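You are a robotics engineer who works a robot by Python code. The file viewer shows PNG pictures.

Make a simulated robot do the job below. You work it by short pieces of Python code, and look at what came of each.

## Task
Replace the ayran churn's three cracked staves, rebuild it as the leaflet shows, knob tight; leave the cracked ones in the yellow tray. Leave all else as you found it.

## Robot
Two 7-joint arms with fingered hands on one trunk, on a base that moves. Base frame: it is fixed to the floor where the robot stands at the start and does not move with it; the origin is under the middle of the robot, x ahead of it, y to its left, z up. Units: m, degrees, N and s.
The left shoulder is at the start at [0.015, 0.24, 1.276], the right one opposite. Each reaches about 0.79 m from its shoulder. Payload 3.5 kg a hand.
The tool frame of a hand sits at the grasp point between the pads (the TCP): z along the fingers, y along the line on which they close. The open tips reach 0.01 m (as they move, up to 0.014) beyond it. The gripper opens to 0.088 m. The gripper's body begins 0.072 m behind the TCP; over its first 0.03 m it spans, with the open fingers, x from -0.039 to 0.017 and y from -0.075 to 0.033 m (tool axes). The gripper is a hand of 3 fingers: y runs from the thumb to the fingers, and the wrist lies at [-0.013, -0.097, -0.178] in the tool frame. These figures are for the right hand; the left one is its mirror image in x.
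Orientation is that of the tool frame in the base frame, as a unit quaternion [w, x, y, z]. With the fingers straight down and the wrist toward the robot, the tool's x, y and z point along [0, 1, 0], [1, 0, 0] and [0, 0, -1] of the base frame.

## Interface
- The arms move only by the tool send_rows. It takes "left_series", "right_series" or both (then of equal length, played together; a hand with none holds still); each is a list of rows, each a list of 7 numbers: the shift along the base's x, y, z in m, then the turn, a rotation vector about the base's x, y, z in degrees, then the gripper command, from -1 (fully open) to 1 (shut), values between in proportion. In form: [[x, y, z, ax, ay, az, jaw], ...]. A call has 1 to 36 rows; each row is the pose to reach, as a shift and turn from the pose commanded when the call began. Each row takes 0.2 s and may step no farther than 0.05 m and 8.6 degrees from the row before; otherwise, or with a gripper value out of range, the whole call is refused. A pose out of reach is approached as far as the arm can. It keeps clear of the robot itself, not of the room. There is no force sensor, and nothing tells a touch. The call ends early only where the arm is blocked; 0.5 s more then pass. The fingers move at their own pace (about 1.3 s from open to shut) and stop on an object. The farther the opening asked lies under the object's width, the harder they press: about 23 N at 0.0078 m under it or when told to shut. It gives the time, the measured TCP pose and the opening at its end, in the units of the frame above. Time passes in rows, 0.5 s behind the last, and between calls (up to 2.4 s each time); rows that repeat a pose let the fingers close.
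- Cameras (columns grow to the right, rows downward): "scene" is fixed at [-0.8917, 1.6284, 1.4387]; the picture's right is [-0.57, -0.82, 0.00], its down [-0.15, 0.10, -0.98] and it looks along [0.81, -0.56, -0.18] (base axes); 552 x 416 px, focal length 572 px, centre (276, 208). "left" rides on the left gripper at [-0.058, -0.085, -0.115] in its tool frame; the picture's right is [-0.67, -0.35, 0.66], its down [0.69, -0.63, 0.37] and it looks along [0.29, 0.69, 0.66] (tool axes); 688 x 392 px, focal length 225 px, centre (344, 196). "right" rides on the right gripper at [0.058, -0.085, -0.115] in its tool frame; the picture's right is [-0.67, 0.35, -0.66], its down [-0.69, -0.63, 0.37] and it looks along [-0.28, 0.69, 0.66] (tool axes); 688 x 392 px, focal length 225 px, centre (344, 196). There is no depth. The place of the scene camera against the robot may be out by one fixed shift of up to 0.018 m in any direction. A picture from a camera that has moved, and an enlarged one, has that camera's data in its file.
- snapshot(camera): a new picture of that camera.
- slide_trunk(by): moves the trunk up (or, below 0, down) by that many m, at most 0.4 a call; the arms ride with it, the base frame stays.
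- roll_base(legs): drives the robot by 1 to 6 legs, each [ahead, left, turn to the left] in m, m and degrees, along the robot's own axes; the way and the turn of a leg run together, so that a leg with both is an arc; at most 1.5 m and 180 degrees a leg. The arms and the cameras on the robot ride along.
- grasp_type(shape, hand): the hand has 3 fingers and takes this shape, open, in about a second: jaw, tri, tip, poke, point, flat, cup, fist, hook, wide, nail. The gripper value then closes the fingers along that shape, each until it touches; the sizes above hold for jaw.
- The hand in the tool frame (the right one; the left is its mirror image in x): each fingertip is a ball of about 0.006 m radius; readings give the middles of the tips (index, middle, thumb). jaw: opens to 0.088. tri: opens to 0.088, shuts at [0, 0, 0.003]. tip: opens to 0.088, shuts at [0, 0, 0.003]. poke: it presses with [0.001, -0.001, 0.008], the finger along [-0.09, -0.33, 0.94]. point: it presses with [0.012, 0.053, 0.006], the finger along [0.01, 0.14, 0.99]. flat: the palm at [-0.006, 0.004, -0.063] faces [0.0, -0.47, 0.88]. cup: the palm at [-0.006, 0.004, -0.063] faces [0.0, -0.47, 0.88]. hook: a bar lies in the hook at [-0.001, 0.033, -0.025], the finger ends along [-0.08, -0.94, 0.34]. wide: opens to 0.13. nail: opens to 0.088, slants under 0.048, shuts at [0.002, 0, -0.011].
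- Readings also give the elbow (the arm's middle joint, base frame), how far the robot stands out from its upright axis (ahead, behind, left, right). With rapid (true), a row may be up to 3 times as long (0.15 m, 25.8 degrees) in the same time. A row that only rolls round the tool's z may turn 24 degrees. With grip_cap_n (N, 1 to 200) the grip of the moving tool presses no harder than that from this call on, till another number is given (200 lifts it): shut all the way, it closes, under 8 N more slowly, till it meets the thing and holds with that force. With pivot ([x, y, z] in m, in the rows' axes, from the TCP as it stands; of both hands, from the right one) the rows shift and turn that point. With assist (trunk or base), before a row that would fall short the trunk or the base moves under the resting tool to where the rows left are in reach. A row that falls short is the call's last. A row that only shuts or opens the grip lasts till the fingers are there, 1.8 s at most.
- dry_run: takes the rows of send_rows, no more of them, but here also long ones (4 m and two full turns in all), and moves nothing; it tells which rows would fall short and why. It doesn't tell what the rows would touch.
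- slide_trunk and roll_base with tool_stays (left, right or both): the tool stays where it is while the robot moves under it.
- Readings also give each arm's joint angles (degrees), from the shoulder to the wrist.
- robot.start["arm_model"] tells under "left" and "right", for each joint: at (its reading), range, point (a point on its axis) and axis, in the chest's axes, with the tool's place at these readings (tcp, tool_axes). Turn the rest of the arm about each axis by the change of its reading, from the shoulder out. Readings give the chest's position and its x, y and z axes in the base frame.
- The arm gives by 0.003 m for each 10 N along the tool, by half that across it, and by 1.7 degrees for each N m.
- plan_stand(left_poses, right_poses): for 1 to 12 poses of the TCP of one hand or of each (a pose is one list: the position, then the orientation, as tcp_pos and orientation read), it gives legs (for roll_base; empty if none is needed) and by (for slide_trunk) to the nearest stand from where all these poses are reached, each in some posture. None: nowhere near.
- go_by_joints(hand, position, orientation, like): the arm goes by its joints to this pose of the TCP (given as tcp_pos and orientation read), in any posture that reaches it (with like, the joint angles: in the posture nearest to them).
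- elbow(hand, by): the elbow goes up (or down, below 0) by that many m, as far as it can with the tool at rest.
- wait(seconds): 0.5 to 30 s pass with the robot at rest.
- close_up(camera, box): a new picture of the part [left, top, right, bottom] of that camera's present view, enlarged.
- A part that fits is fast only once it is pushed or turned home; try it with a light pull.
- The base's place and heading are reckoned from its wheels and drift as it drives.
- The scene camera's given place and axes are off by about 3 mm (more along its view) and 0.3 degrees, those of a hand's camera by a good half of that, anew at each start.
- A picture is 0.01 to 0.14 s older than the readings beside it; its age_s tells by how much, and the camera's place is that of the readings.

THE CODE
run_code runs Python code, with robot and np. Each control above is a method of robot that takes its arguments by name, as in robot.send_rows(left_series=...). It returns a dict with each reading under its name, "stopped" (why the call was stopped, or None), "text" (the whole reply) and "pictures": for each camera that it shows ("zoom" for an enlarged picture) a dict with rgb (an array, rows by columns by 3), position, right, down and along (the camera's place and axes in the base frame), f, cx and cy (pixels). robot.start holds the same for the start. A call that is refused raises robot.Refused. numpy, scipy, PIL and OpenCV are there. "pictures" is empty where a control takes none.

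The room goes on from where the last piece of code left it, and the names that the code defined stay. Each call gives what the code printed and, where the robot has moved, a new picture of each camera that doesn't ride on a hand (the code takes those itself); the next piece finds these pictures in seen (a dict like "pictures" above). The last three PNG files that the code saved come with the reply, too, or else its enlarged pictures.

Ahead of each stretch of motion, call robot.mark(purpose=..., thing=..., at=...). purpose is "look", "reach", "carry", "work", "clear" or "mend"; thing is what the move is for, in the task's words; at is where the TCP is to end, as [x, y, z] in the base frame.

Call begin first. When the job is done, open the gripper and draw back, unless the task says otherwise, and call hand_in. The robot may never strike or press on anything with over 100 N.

Request:
begin()

```text
The code runs in /workdir/runs/start0.
time: 0.0
left_tcp_pos: [0.323, 0.442, 1.3419]
left_orientation: [0.0, 0.708, 0.706, 0.0]
left_width: 0.0876
left_shape: jaw
left_fingertips: [[-0.0047, 0.0492, 0.0021], [0.0096, 0.0501, 0.0028], [-0.0003, -0.0505, 0.0005]]
left_joint angles: [-11.1, 96.6, 58.0, 109.4, 138.4, -117.5, 62.4]
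left_elbow: [0.0228, 0.5371, 1.3318]
right_tcp_pos: [0.3983, 0.0794, 1.2868]
right_orientation: [0.0, 0.707, 0.707, -0.001]
right_width: 0.0876
right_shape: jaw
right_fingertips: [[0.0045, 0.0487, 0.0017], [-0.0085, 0.0503, 0.0029], [0.0004, -0.0497, 0.0007]]
right_joint angles: [130.9, 32.1, -86.7, 98.7, 121.8, -95.9, 123.7]
right_elbow: [0.2649, -0.2221, 1.5041]
trunk travel left (down, up): [-0.35, 0.105]
robot x, y, heading: [-0.0015, -0.0044, 0.1]
stands out: [0.462, 0.253, 0.605, 0.299]
chest position: [-0.0201, 0.0025, 1.2746]
chest axes: [[0.9995, -0.0001, -0.0319], [0.0, 1.0, -0.0019], [0.0319, 0.0019, 0.9995]]
at 0 s; pictures: scene
```

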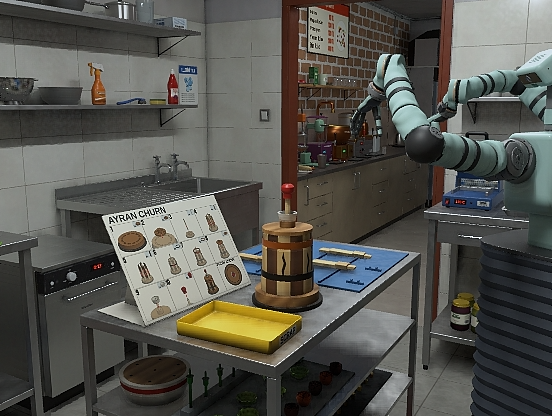

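```python
from PIL import Image
import json
def save(p,name,scale=1):
    im=Image.fromarray(p['rgb'])
    if scale!=1: im=im.resize((int(im.width*scale),int(im.height*scale)),Image.LANCZOS)
    im.save(name)
print({k:v for k,v in robot.start.items() if k not in('pictures',)})
r=robot.close_up(camera='scene',box=[95,185,260,330]); save(r['pictures']['zoom'],'a.png',2); print(r['text'])
r=robot.snapshot(camera='left'); save(r['pictures']['left'],'b.png',1.5)
r=robot.snapshot(camera='right'); save(r['pictures']['right'],'c.png',1.5)
```

```text
{'stopped': None, 'text': 'time: 0.0\nleft_tcp_pos: [0.323, 0.442, 1.3419]\nleft_orientation: [0.0, 0.708, 0.706, 0.0]\nleft_width: 0.0876\nleft_shape: jaw\nleft_fingertips: [[-0.0047, 0.0492, 0.0021], [0.0096, 0.0501, 0.0028], [-0.0003, -0.0505, 0.0005]]\nleft_joint angles: [-11.1, 96.6, 58.0, 109.4, 138.4, -117.5, 62.4]\nleft_elbow: [0.0228, 0.5371, 1.3318]\nright_tcp_pos: [0.3983, 0.0794, 1.2868]\nright_orientation: [0.0, 0.707, 0.707, -0.001]\nright_width: 0.0876\nright_shape: jaw\nright_fingertips: [[0.0045, 0.0487, 0.0017], [-0.0085, 0.0503, 0.0029], [0.0004, -0.0497, 0.0007]]\nright_joint angles: [130.9, 32.1, -86.7, 98.7, 121.8, -95.9, 123.7]\nright_elbow: [0.2649, -0.2221, 1.5041]\ntrunk travel left (down, up): [-0.35, 0.105]\nrobot x, y, heading: [-0.0015, -0.0044, 0.1]\nstands out: [0.462, 0.253, 0.605, 0.299]\nchest position: [-0.0201, 0.0025, 1.2746]\nchest axes: [[0.9995, -0.0001, -0.0319], [0.0, 1.0, -0.0019], [0.0319, 0.0019, 0.9995]]', 'time': 0.0, 'left_tcp_pos': [0.323, 0.442, 1.3419], 'left_orientation': [0.0, 0.708, 0.706, 0.0], 'left_width': 0.0876, 'left_shape': 'jaw', 'left_fingertips': [[-0.0047, 0.0492, 0.0021], [0.0096, 0.0501, 0.0028], [-0.0003, -0.0505, 0.0005]], 'left_joint angles': [-11.1, 96.6, 58.0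, 109.4, 138.4, -117.5, 62.4], 'left_elbow': [0.0228, 0.5371, 1.3318], 'right_tcp_pos': [0.3983, 0.0794, 1.2868], 'right_orientation': [0.0, 0.707, 0.707, -0.001], 'right_width': 0.0876, 'right_shape': 'jaw', 'right_fingertips': [[0.0045, 0.0487, 0.0017], [-0.0085, 0.0503, 0.0029], [0.0004, -0.0497, 0.0007]], 'right_joint angles': [130.9, 32.1, -86.7, 98.7, 121.8, -95.9, 123.7], 'right_elbow': [0.2649, -0.2221, 1.5041], 'trunk travel left (down, up)': [-0.35, 0.105], 'robot x, y, heading': [-0.0015, -0.0044, 0.1], 'stands out': [0.462, 0.253, 0.605, 0.299], 'chest position': [-0.0201, 0.0025, 1.2746], 'chest axes': [[0.9995, -0.0001, -0.0319], [0.0, 1.0, -0.0019], [0.0319, 0.0019, 0.9995]], 'arm_model': {'left': {'at': [-11.08, 96.63, 57.95, 109.36, 138.42, -117.5, 62.35], 'range': [[-66.0, 170.0], [-23.0, 147.0], [-147.0, 147.0], [2.0, 144.0], [-164.0, 164.0], [-164.0, 164.0], [-172.0, 172.0]], 'point': [[0.0382, 0.1706, 0.0015], [0.0344, 0.2378, 0.002], [0.0312, 0.3275, 0.0129], [0.0433, 0.5347, 0.0594], [0.1086, 0.5255, 0.129], [0.2356, 0.4497, 0.2552], [0.2702, 0.4498, 0.2124]], 'axis': [[0.0005, -0.9548, -0.2974], [0.9816, 0.0572, -0.1821], [0.0354, -0.9921, -0.1206], [0.7325, 0.1079, -0.6722], [-0.6532, 0.3897, -0.6492], [-0.9114, -0.4006, -0.0939], [-0.6279, -0.0024, 0.7783]], 'slides': [False, False, False, False, False, False, False], 'tcp': [0.3383, 0.4376, 0.0807], 'tool_axes': [[0.001, 1.0, 0.0038], [0.9995, -0.0011, 0.0331], [0.0331, 0.0038, -0.9994]]}, 'right': {'at': [130.9, 32.14, -86.75, 98.68, 121.79, -95.89, 123.7], 'range': [[-66.0, 170.0], [-23.0, 147.0], [-147.0, 147.0], [2.0, 144.0], [-164.0, 164.0], [-164.0, 164.0], [-172.0, 172.0]], 'point': [[0.0382, -0.1755, 0.0008], [0.0532, -0.2332, 0.0322], [0.1191, -0.2387, 0.0938], [0.2774, -0.223, 0.2351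], [0.3031, -0.1306, 0.2375], [0.312, 0.0603, 0.2019], [0.3465, 0.0604, 0.1591]], 'axis': [[-0.0003, -0.9559, 0.2937], [0.6558, -0.2219, -0.7216], [0.7293, -0.0607, 0.6815], [-0.6658, 0.1663, 0.7274], [0.0457, 0.9821, -0.1828], [0.8747, 0.4805, 0.0637], [0.6273, 0.0023, -0.7788]], 'slides': [False, False, False, False, False, False, False], 'tcp': [0.4146, 0.0735, 0.0274], 'tool_axes': [[-0.0001, 1.0, 0.0028], [0.9995, 0.0, 0.0323], [0.0323, 0.0028, -0.9995]]}}}
2.87 times; it has an f, cx and cy of its own
at 0 s; pictures: a.png, b.png, c.png
```

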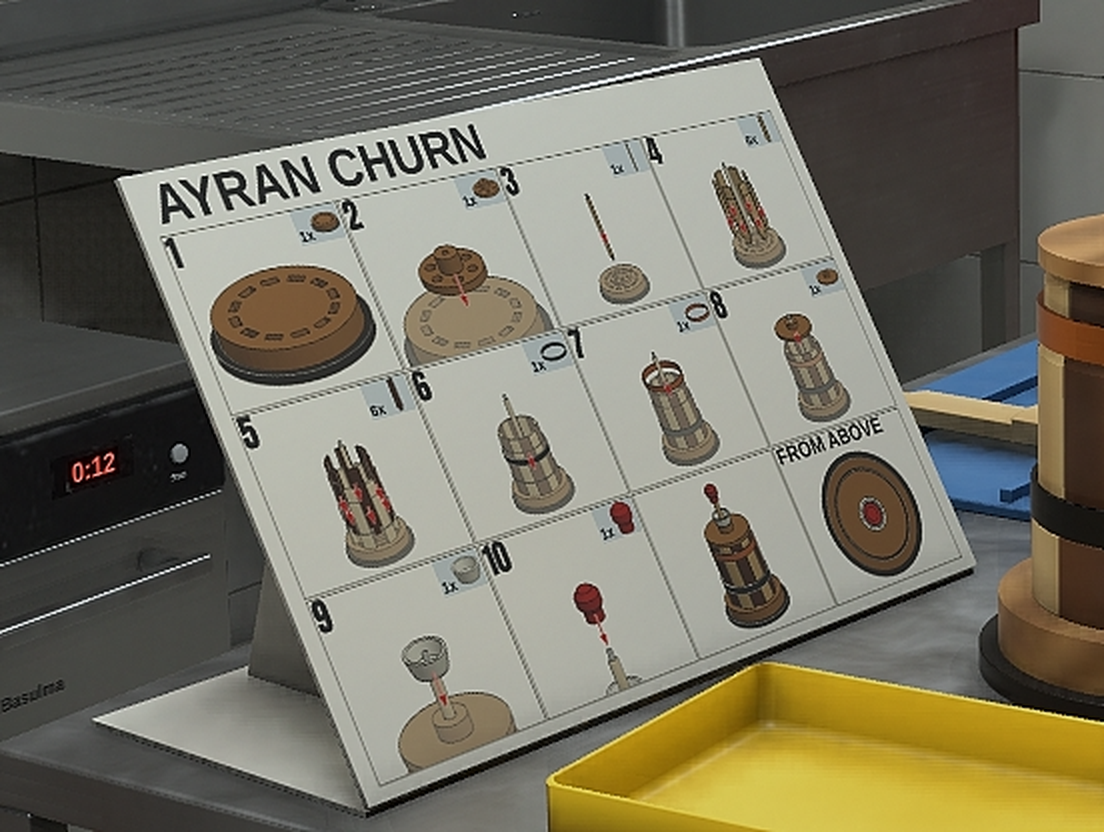

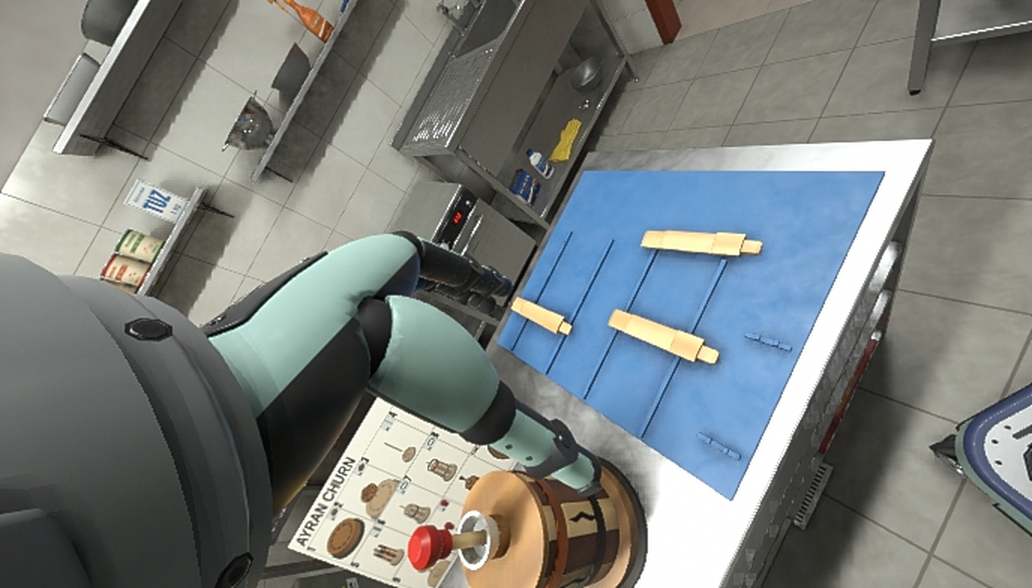

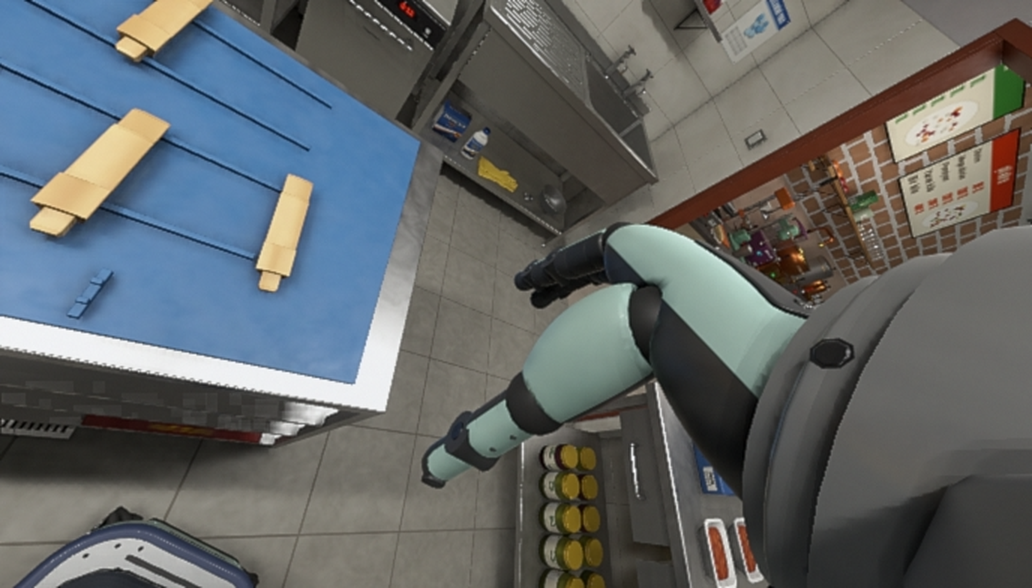

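```python
def zoom(cam,box,name,scale=2):
    r=robot.close_up(camera=cam,box=box); p=r['pictures']['zoom']; save(p,name,scale); return p
z=zoom('scene',[112,205,202,273],'a.png')
z=zoom('scene',[160,197,250,265],'b.png')
z=zoom('scene',[130,255,220,323],'c.png')
```

```text
at 0 s; pictures: a.png, b.png, c.png
```

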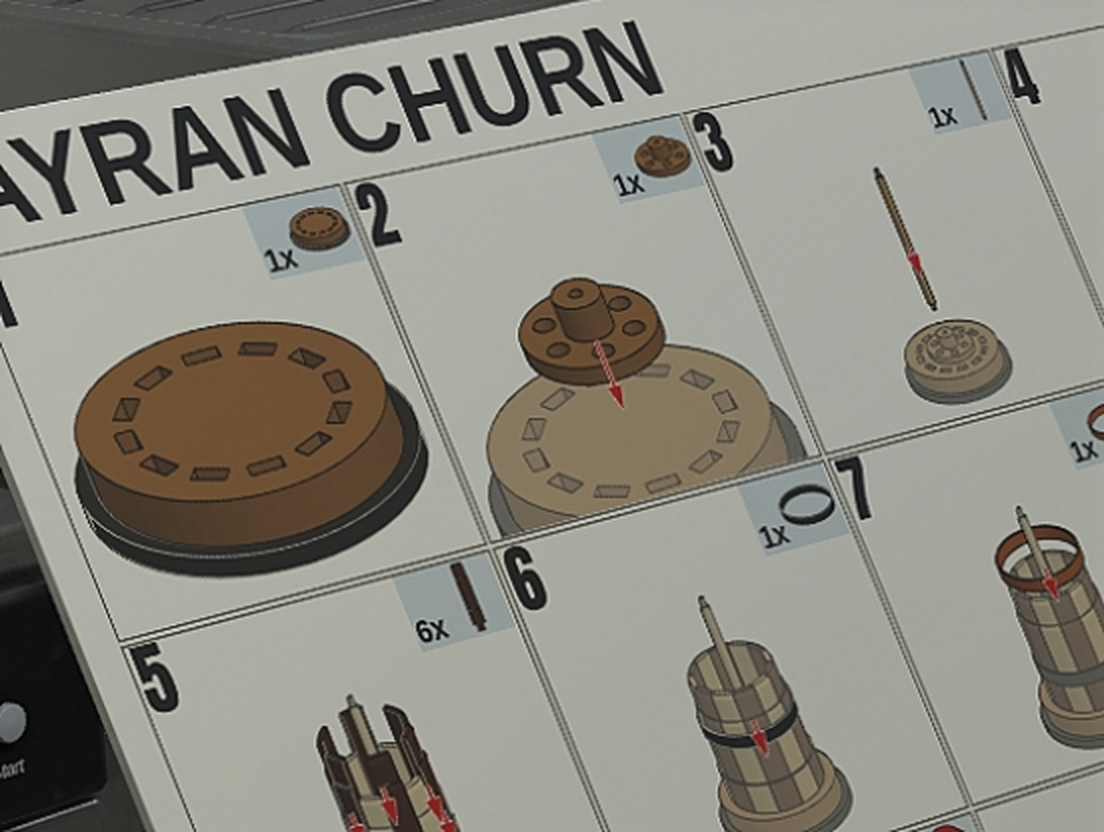

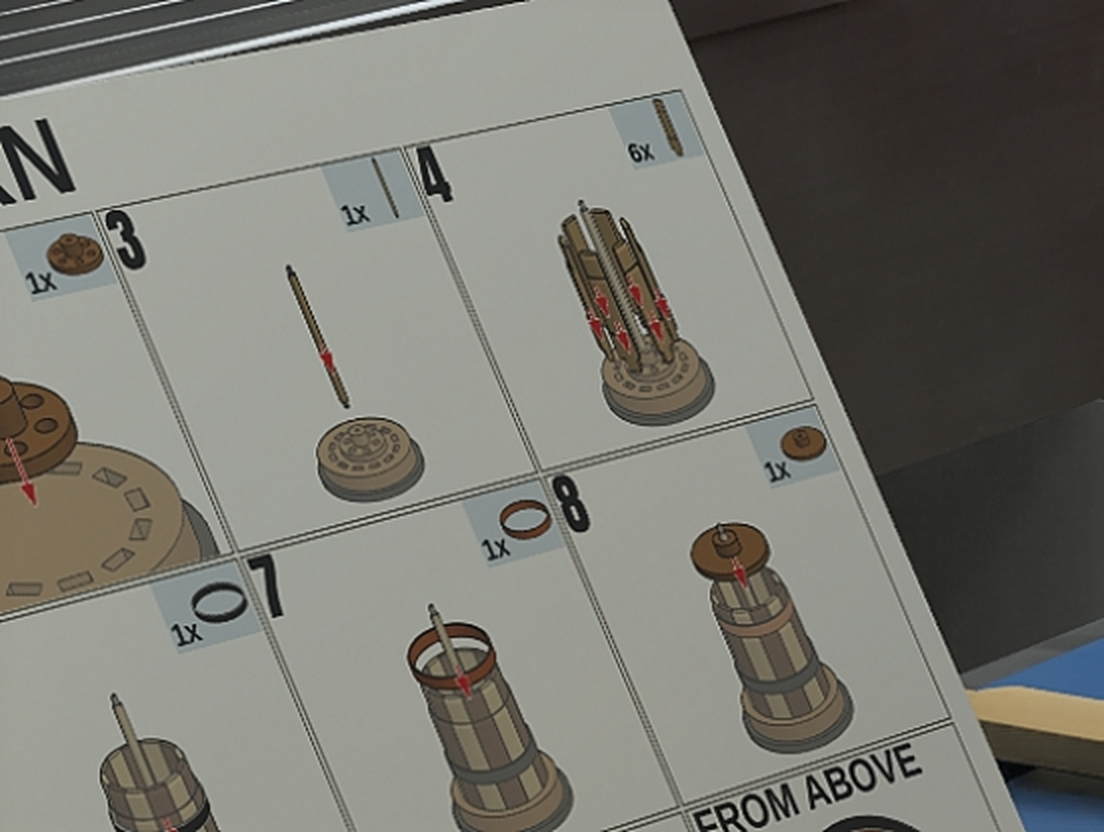

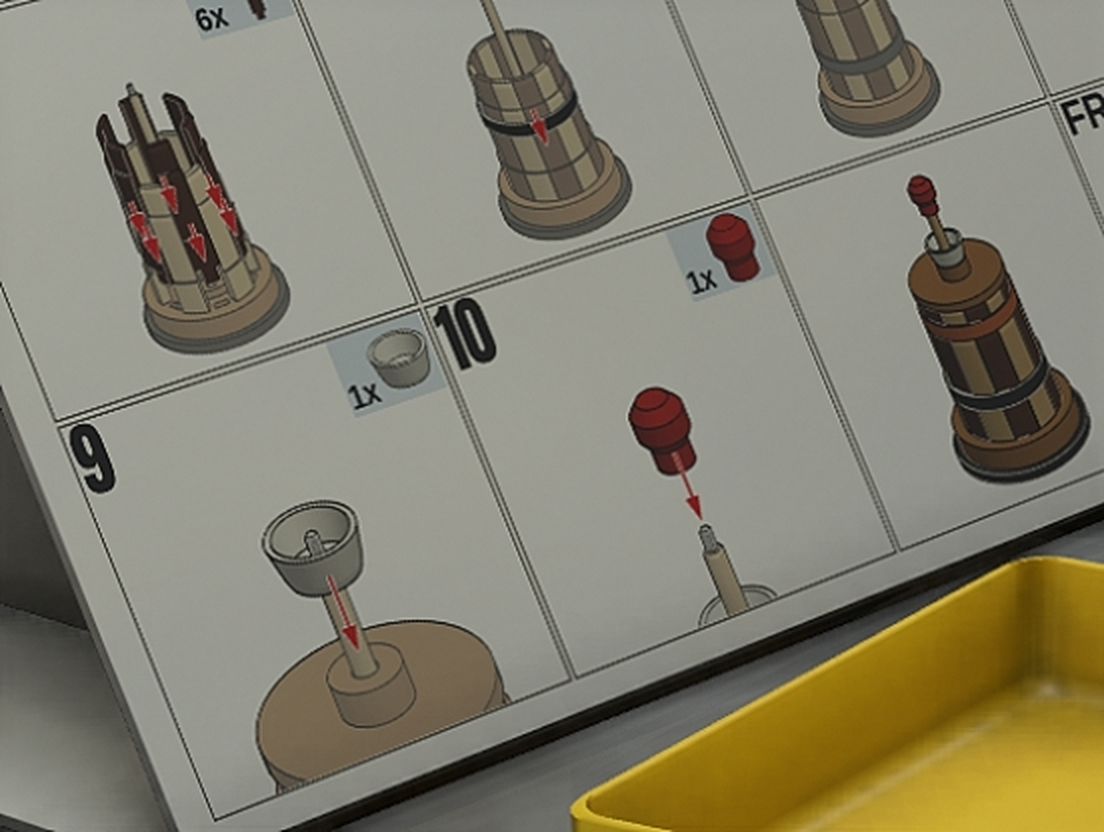

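```python
zA=zoom('scene',[205,178,385,314],'a.png')
zB=zoom('scene',[245,178,335,246],'b.png')
zC=zoom('scene',[235,235,345,318],'c.png')
```

```text
at 0 s; pictures: a.png, b.png, c.png
```

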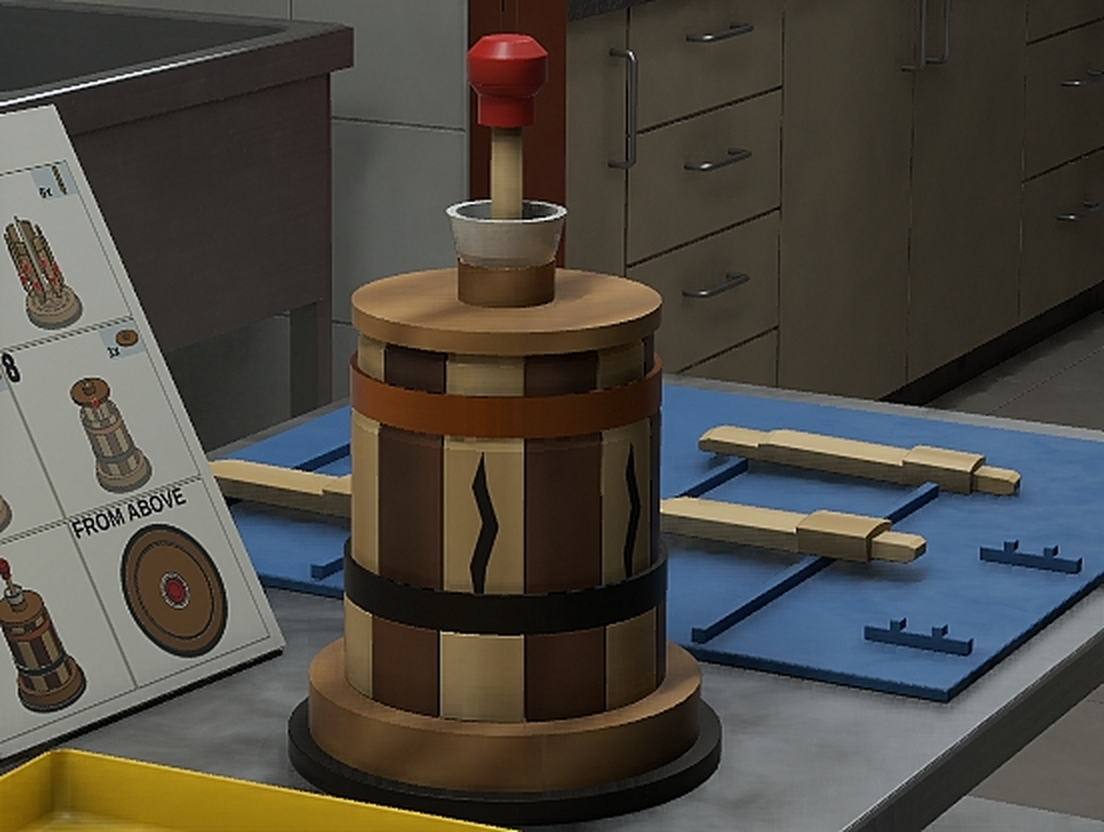

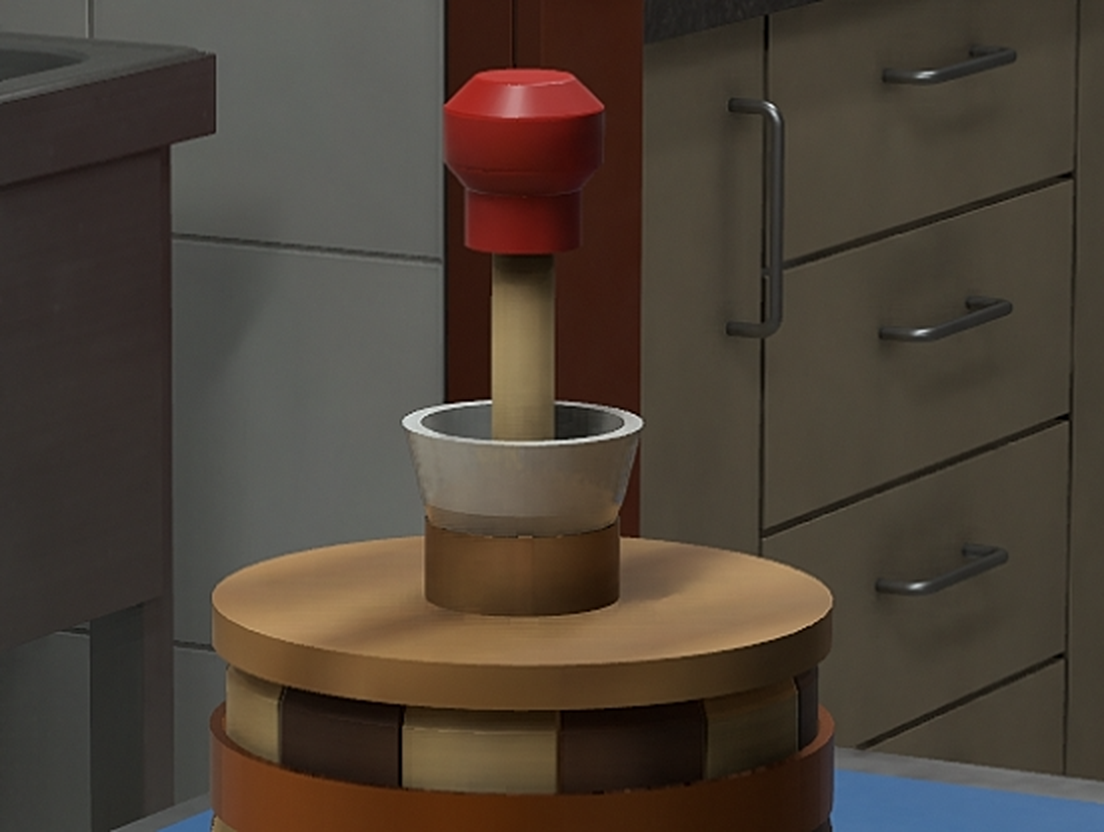

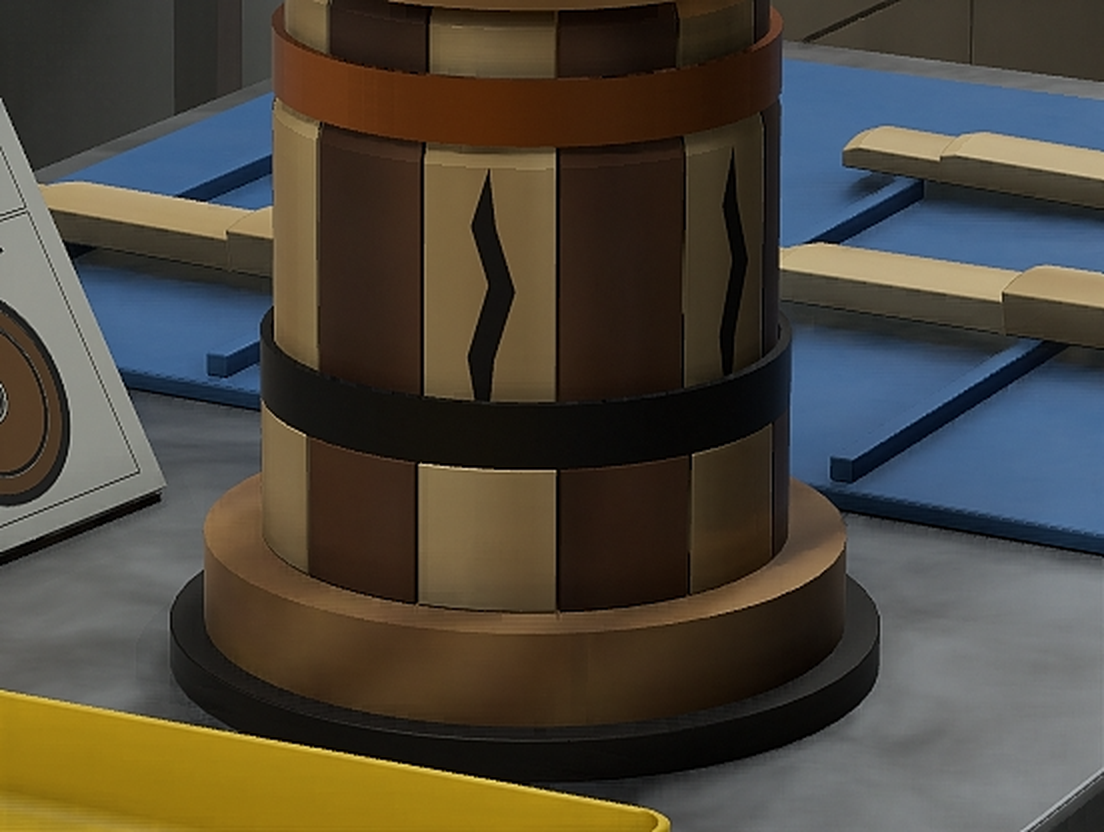

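```python
zL1=zoom('left',[260,280,450,392],'a.png',1.8)
zL2=zoom('left',[320,100,620,340],'b.png',1.8)
zR1=zoom('right',[0,0,290,290],'c.png',1.8)
for z in (zL1,zL2,zR1,zA): print({k:v for k,v in z.items() if k!='rgb'}, z['rgb'].shape)
```

```text
{'position': array([0.2398, 0.3856, 1.457 ]), 'right': array([-0.3496, -0.6694, -0.6555]), 'down': array([-0.6295,  0.686 , -0.3649]), 'along': array([ 0.6939,  0.2851, -0.6613]), 'f': 788.1, 'cx': 305.5, 'cy': -294.0, 'age_s': 0.035} (392, 688, 3)
{'position': array([0.2398, 0.3856, 1.457 ]), 'right': array([-0.3496, -0.6694, -0.6555]), 'down': array([-0.6295,  0.686 , -0.3649]), 'along': array([ 0.6939,  0.2851, -0.6613]), 'f': 367.8, 'cx': 138.2, 'cy': 156.8, 'age_s': 0.035} (392, 688, 3)
{'position': array([0.3142, 0.1355, 1.4035]), 'right': array([ 0.3509, -0.669 ,  0.6553]), 'down': array([-0.6296, -0.6865, -0.3638]), 'along': array([ 0.6932, -0.285 , -0.662 ]), 'f': 304.4, 'cx': 465.0, 'cy': 264.9, 'age_s': 0.042} (392, 688, 3)
{'position': array([-0.8917,  1.6284,  1.4387]), 'right': array([-0.5727, -0.8198,  0.    ]), 'down': array([-0.1453,  0.1015, -0.9842]), 'along': array([ 0.8068, -0.5636, -0.1773]), 'f': 1748.0, 'cx': 217.9, 'cy': 91.8, 'age_s': 0.115} (416, 552, 3)
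at 0 s; pictures: a.png, b.png, c.png
```

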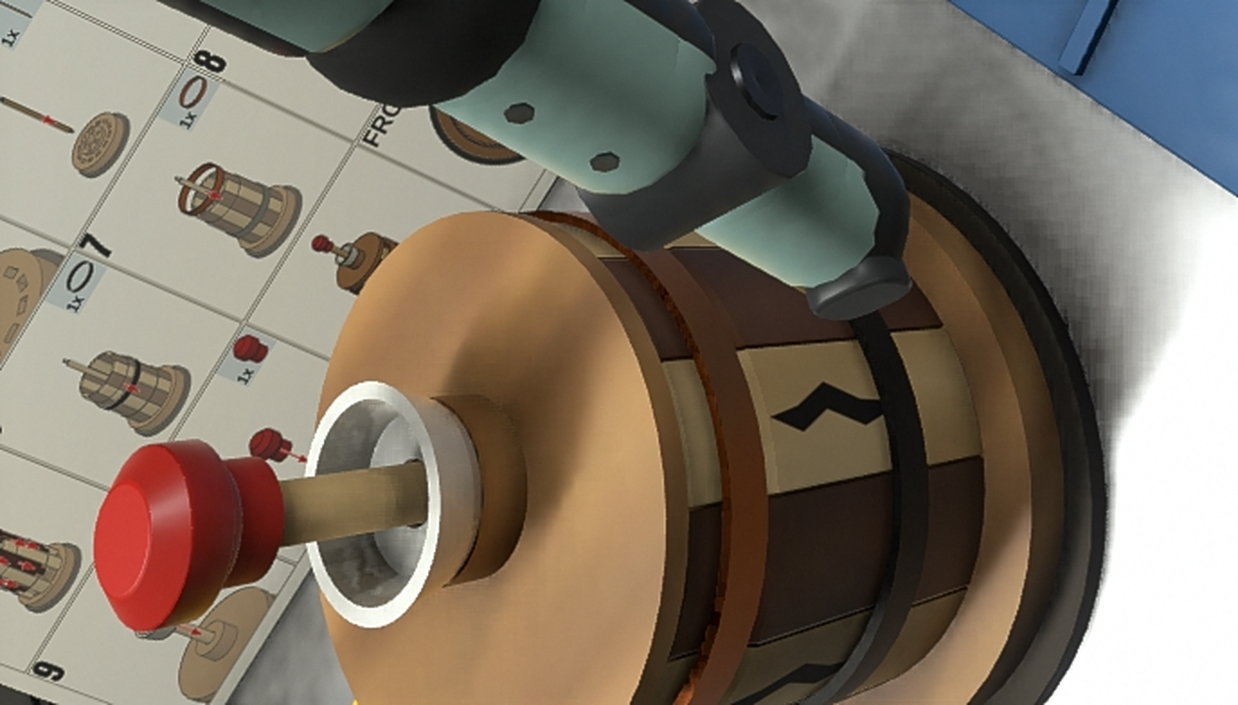

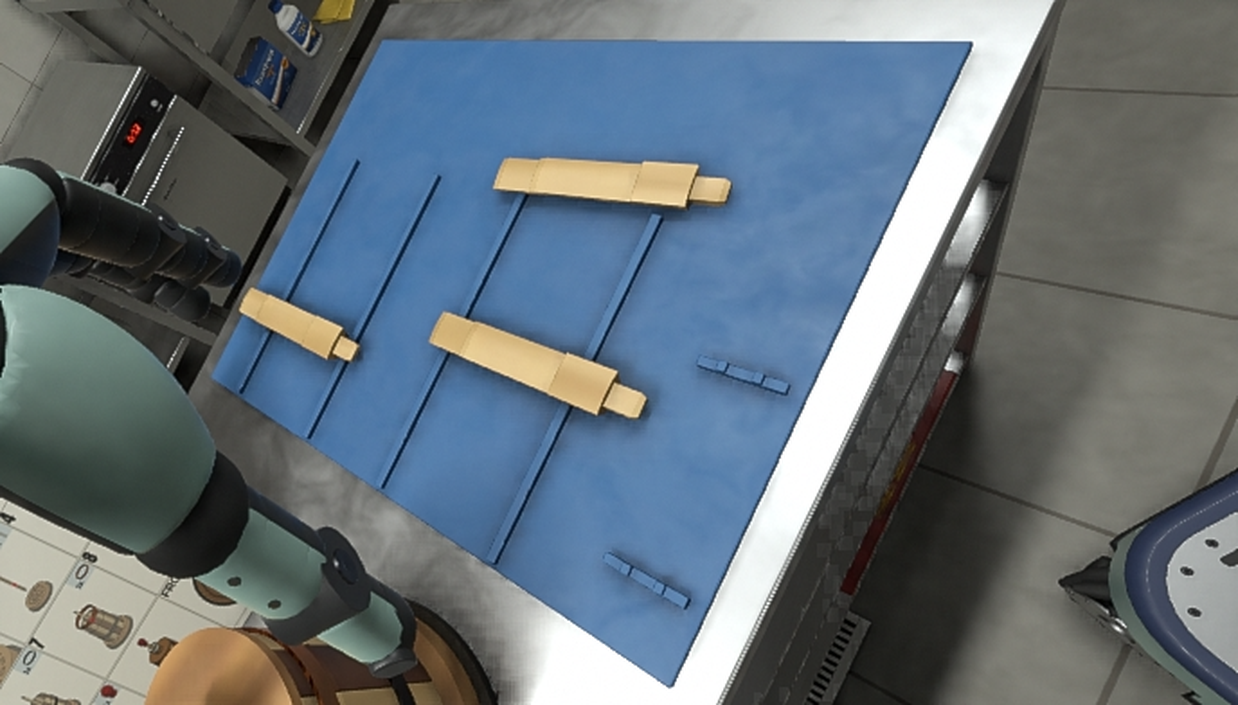

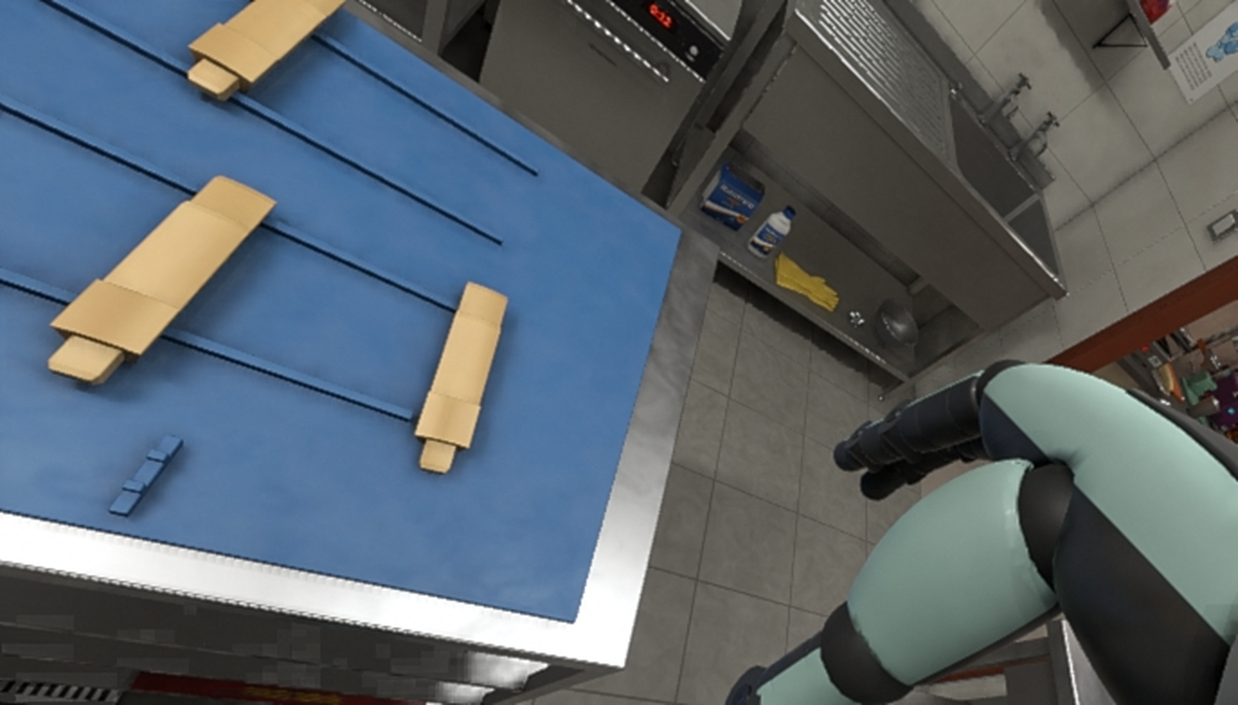

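```python
def ray(p,u,v,s=1):
    u=(u+0.5)/s-0.5 if False else u/s; v=v/s
    d=p['along']+p['right']*(u-p['cx'])/p['f']+p['down']*(v-p['cy'])/p['f']
    return np.array(p['position'],float),d/np.linalg.norm(d)
def proj(p,X,s=1):
    d=np.array(X,float)-p['position']; z=d@p['along']
    return np.stack([(p['cx']+p['f']*(d@p['right'])/z)*s,(p['cy']+p['f']*(d@p['down'])/z)*s],-1)
def tri(*rays):
    A=np.zeros((3,3));b=np.zeros(3)
    for o,d in rays:
        M=np.eye(3)-np.outer(d,d);A+=M;b+=M@o
    X=np.linalg.solve(A,b)
    return X,[round(float(np.linalg.norm(np.cross(X-o,d))),4) for o,d in rays]
def onz(r,z):
    o,d=r; return o+d*(z-o[2])/d[2]
np.set_printoptions(precision=4,suppress=True)
print('mat far right corner',tri(ray(zL2,383,41,1.8),ray(zR1,681,229,1.8)))
print('mat near right corner',tri(ray(zL2,972,43,1.8),ray(zR1,576,621,1.8)))
print('rail4 end',tri(ray(zL2,358,161,1.8),ray(zR1,537,174,1.8)))
print('rail3 end',tri(ray(zL2,439,177,1.8),ray(zR1,501,241,1.8)))
print('rail1 end',tri(ray(zL2,657,215,1.8),ray(zR1,412,414,1.8)))
print('knob top',tri(ray(zL1,124,540,1.8),ray(zB,524,77,2)))
print('mat near left',tri(ray(zL2,671,686,1.8),ray(zA,947,693,2)))
print('rail1 left end',tri(ray(zL2,493,561,1.8),ray(zA,700,630,2)))
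```

```text
mat far right corner (array([0.977 , 0.2987, 0.8861]), [0.0008, 0.0008])
mat near right corner (array([0.4906, 0.0633, 0.8787]), [0.0003, 0.0003])
rail4 end (array([0.8483, 0.4253, 0.8879]), [0.0001, 0.0001])
rail3 end (array([0.7383, 0.3739, 0.8888]), [0.0006, 0.0006])
rail1 end (array([0.5377, 0.2772, 0.892 ]), [0.0, 0.0])
knob top (array([0.3493, 0.7171, 1.2208]), [0.0075, 0.0075])
mat near left (array([0.28  , 0.5066, 0.9012]), [0.0041, 0.0041])
rail1 left end (array([0.3998, 0.5594, 0.9096]), [0.0059, 0.0059])
at 0 s; pictures: none, as the robot has not moved
```

```python
zD=zoom('scene',[305,238,395,306],'a.png')
zE=zoom('scene',[165,285,315,398],'b.png')
zF=zoom('scene',[340,50,470,148],'c.png')
```

```text
at 0 s; pictures: a.png, b.png, c.png
```

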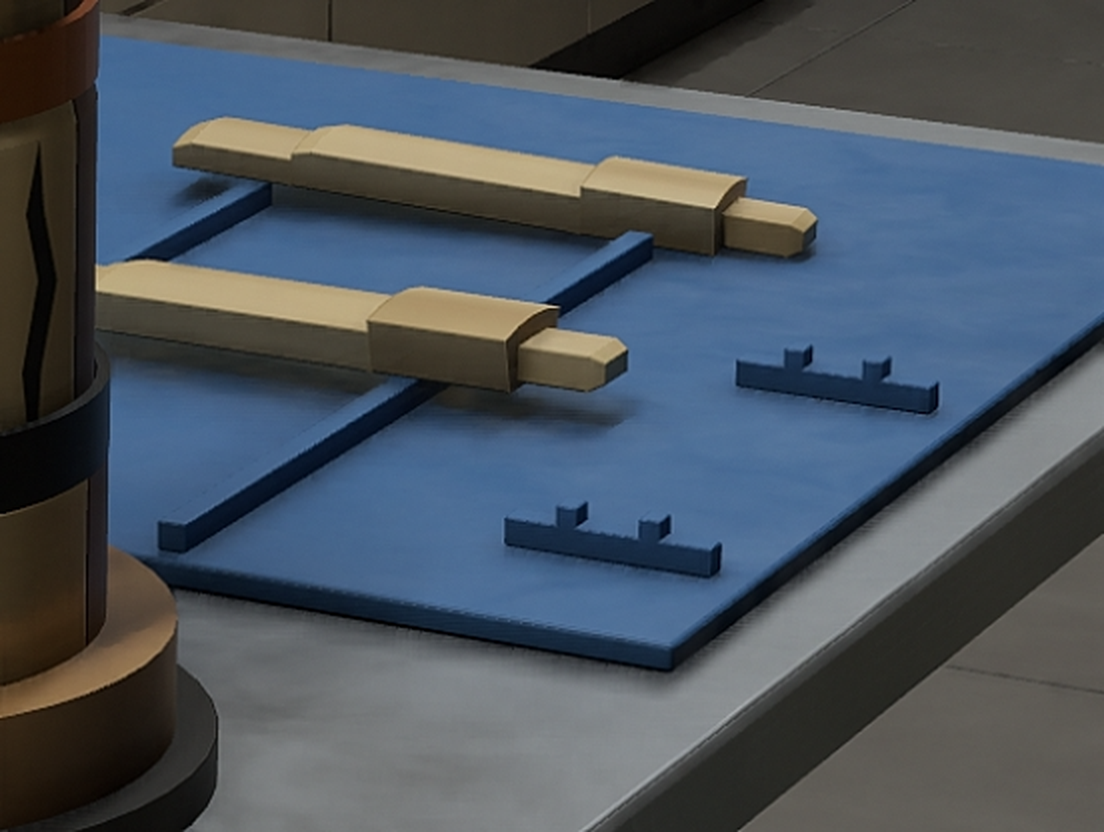

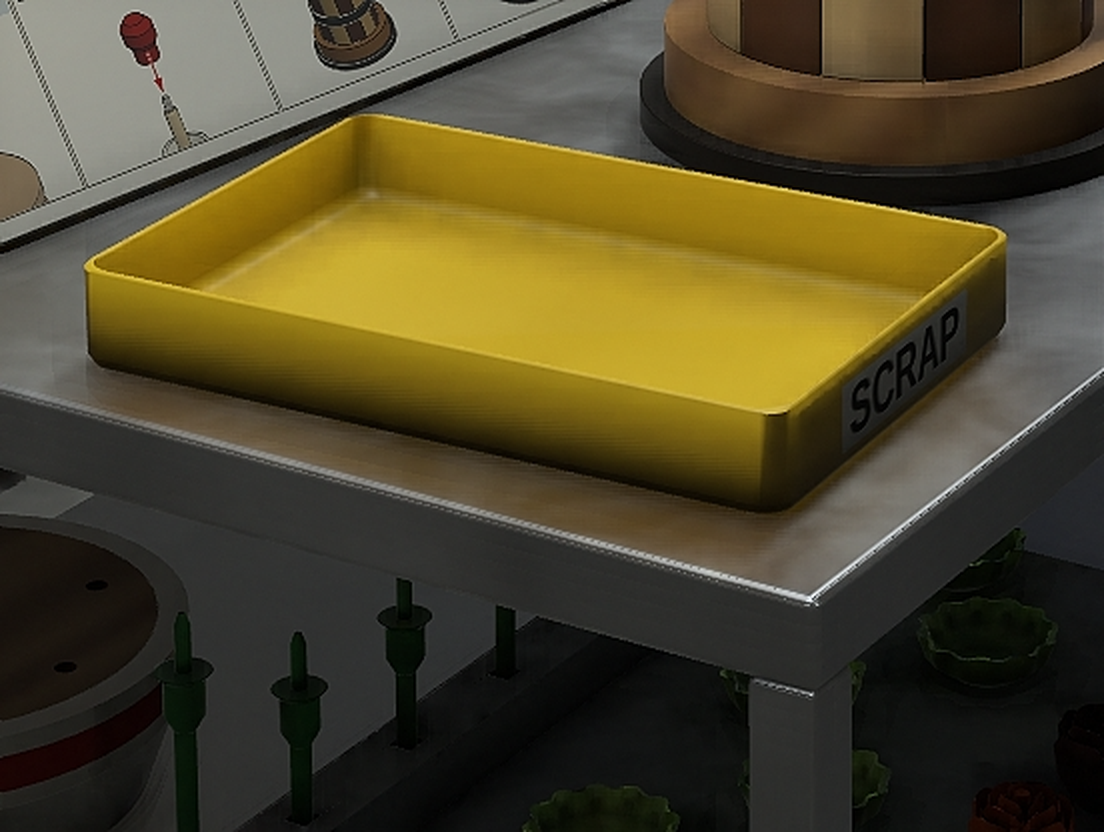

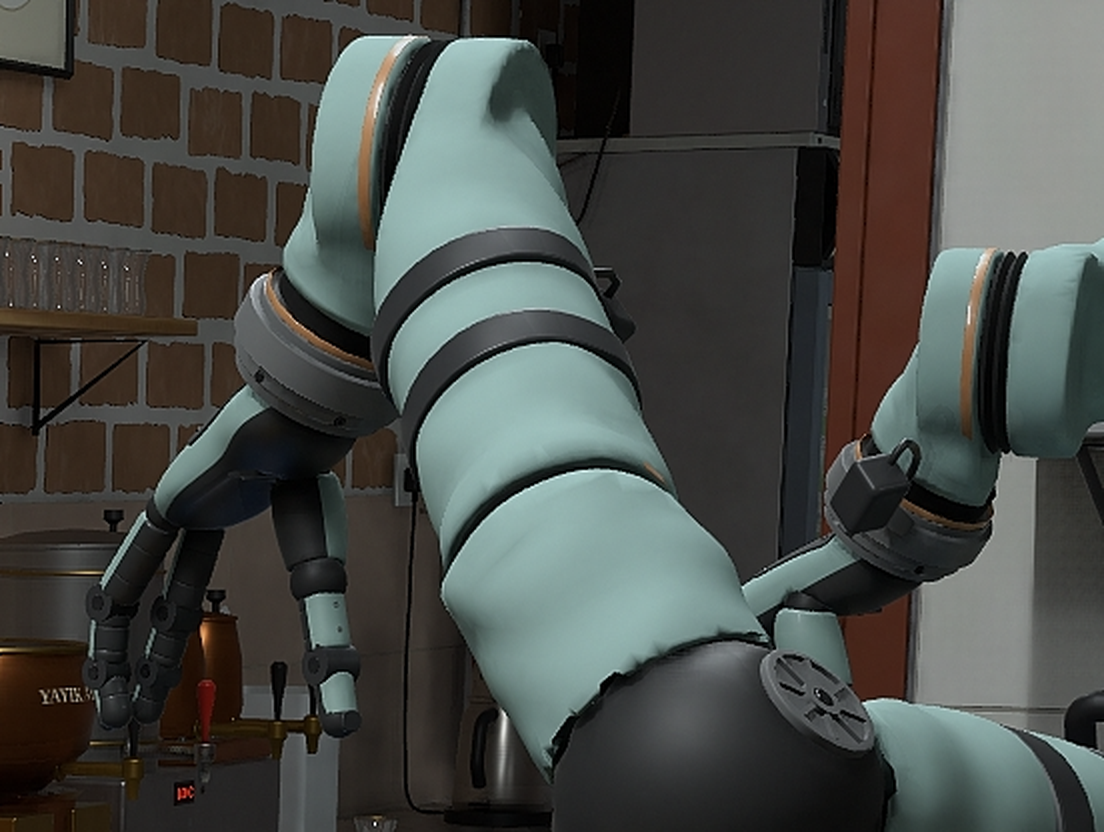

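```python
zG=zoom('right',[10,60,140,170],'a.png',1.8)
zH=zoom('left',[395,190,505,255],'b.png',1.8)
zI=zoom('right',[150,105,260,205],'c.png',1.8)
```

```text
at 0 s; pictures: a.png, b.png, c.png
```

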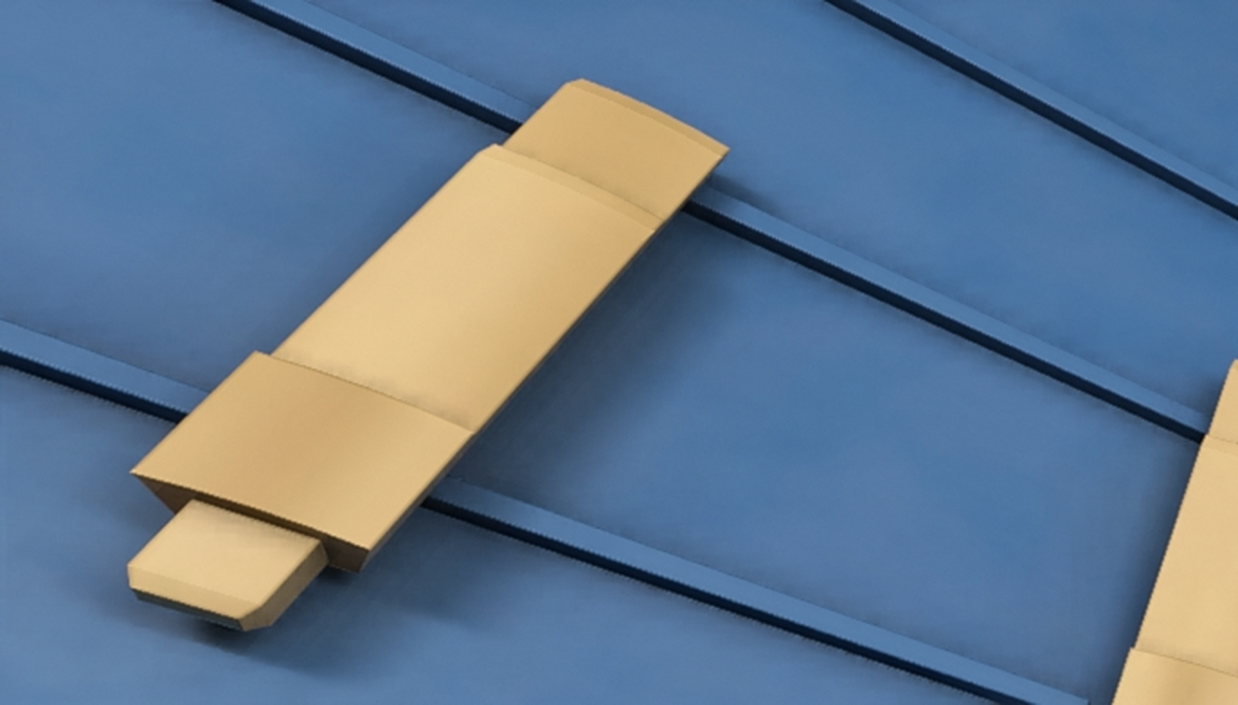

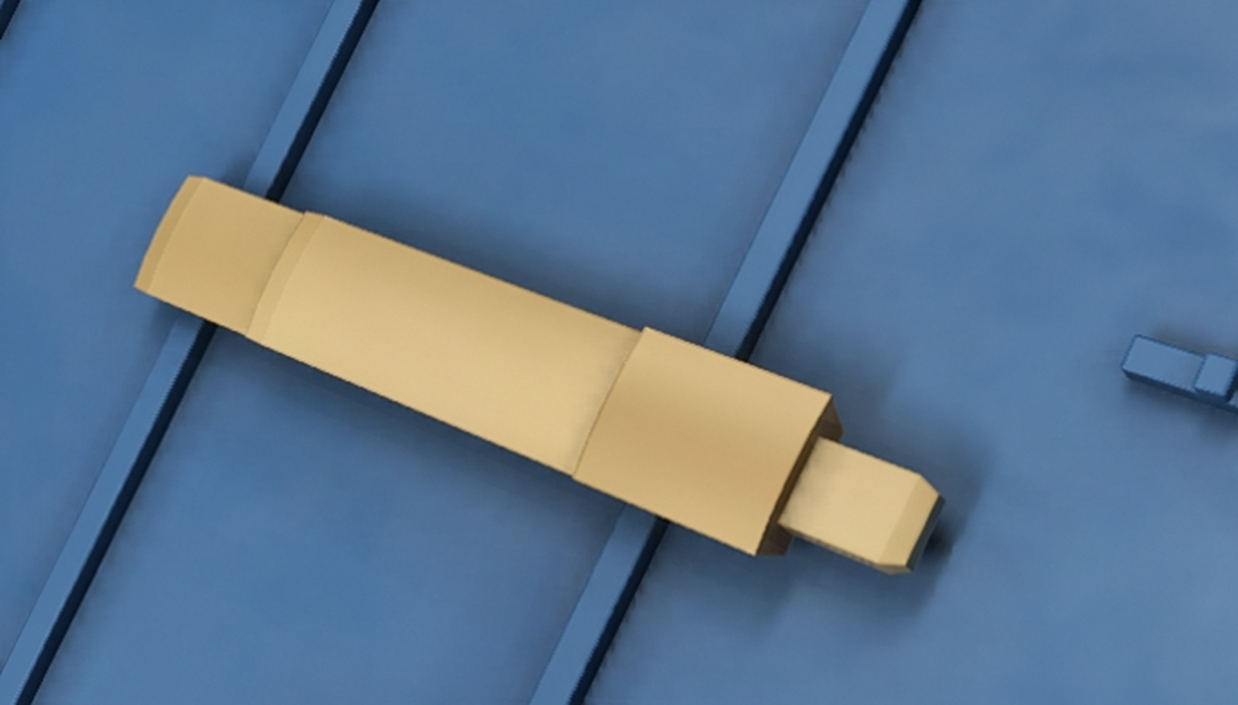

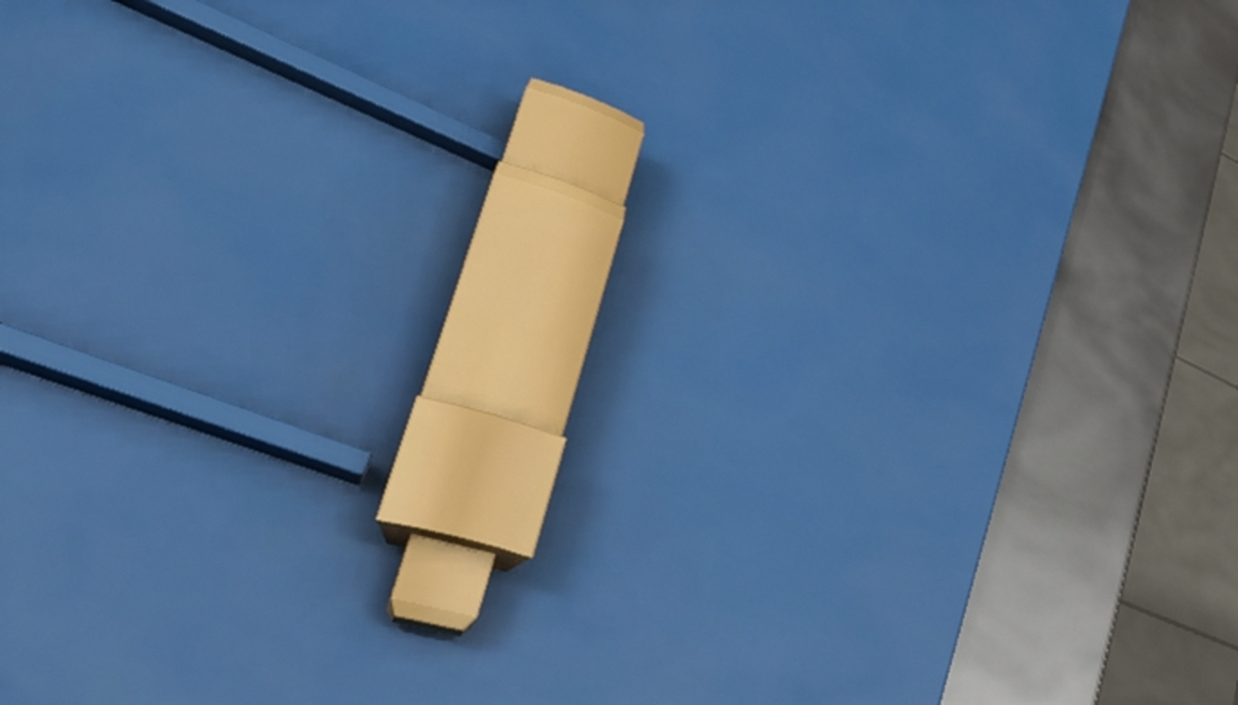

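```python
pairs={'botL':((133,472),(756,554)),'botR':((369,551),(831,395)),'stepL':((256,351),(574,479)),'stepR':((471,433),(645,327)),
'midL':((484,149),(245,336)),'midR':((656,229),(322,215)),'topL':((566,83),(147,290)),'topR':((729,150),(204,178)),
'tenL':((192,499),(779,526)),'tenR':((319,541),(819,437)),'tenLe':((128,566),(886,566)),'tenRe':((263,607),(921,474)),'inR':((358,571),(843,432))}
P={}
for k,(a,b) in pairs.items():
    X,e=tri(ray(zG,*a,1.8),ray(zH,*b,1.8));P[k]=X;print(k,X,e)
for a,b in [('botL','botR'),('stepL','stepR'),('midL','midR'),('topL','topR'),('botL','stepL'),('botR','stepR'),('botR','midR'),('botR','topR'),('botL','topL'),('tenL','tenR'),('tenR','tenRe')]:
    print(a,b,np.linalg.norm(P[a]-P[b]).round(4))
# scene shift
from scipy.spatial.transform import Rotation as Rot
def Rq(q): return Rot.from_quat([q[1],q[2],q[3],q[0]]).as_matrix()
st=robot.start
tips=np.array(st['left_tcp_pos'])+np.array(st['left_fingertips'])@Rq(st['left_orientation']).T
print(tips, proj(zF,tips,2))
obs=[(P['botL'],ray(zD,511,344,2)),(P['stepL'],ray(zD,369,321,2)),(P['botR'],ray(zD,558,308,2)),(tips[2],ray(zF,340,724,2)),(tips[0],ray(zF,146,711,2)),(tips[1],ray(zF,114,714,2))]
for X,(o,d) in obs:
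    e=(X-o)-d*((X-o)@d); print(e, e@zA['right'], e@zA['down'])
```

```text
botL [0.4345 0.4209 0.9085] [0.0003, 0.0003]
botR [0.4505 0.3878 0.9075] [0.0007, 0.0007]
stepL [0.4706 0.4386 0.9084] [0.0002, 0.0002]
stepR [0.4864 0.4051 0.9082] [0.0008, 0.0008]
midL [0.5495 0.4754 0.9043] [0.0017, 0.0017]
midR [0.5622 0.4421 0.9045] [0.0004, 0.0004]
topL [0.5795 0.488  0.9032] [0.0006, 0.0006]
topR [0.5961 0.459  0.9016] [0.0011, 0.0011]
tenL [0.438  0.414  0.9037] [0.0002, 0.0002]
tenR [0.4467 0.3955 0.9043] [0.0006, 0.0006]
tenLe [0.4191 0.4042 0.9049] [0.0001, 0.0001]
tenRe [0.4287 0.3865 0.9039] [0.0006, 0.0006]
inR [0.449  0.3916 0.893 ] [0.0002, 0.0002]
botL botR 0.0369
stepL stepR 0.037
midL midR 0.0356
topL topR 0.0335
botL stepL 0.0402
botR stepR 0.0399
botR midR 0.1242
botR topR 0.1622
botL topL 0.1599
tenL tenR 0.0204
tenR tenRe 0.0201
[[0.3722 0.4372 1.3398]
 [0.3731 0.4515 1.3391]
 [0.2725 0.4418 1.3414]] [[174.509  752.9892]
 [142.5765 756.2209]
 [370.2866 762.7706]]
[-0.0056  0.0014 -0.018 ] 0.00209505235491364 0.01863370622993677
[-0.006   0.0012 -0.0188] 0.002485495415552025 0.01952757658164702
[-0.0069  0.0006 -0.0196] 0.0034948464970305268 0.020316762800097792
[-0.0078 -0.0069 -0.0127] 0.010116508769196886 0.01291972821393414
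[-0.0075 -0.0071 -0.0145] 0.010117323936076932 0.01462959095835056
[-0.0075 -0.0071 -0.0145] 0.01010468932523382 0.014641500704050976
at 0 s; pictures: none, as the robot has not moved
```

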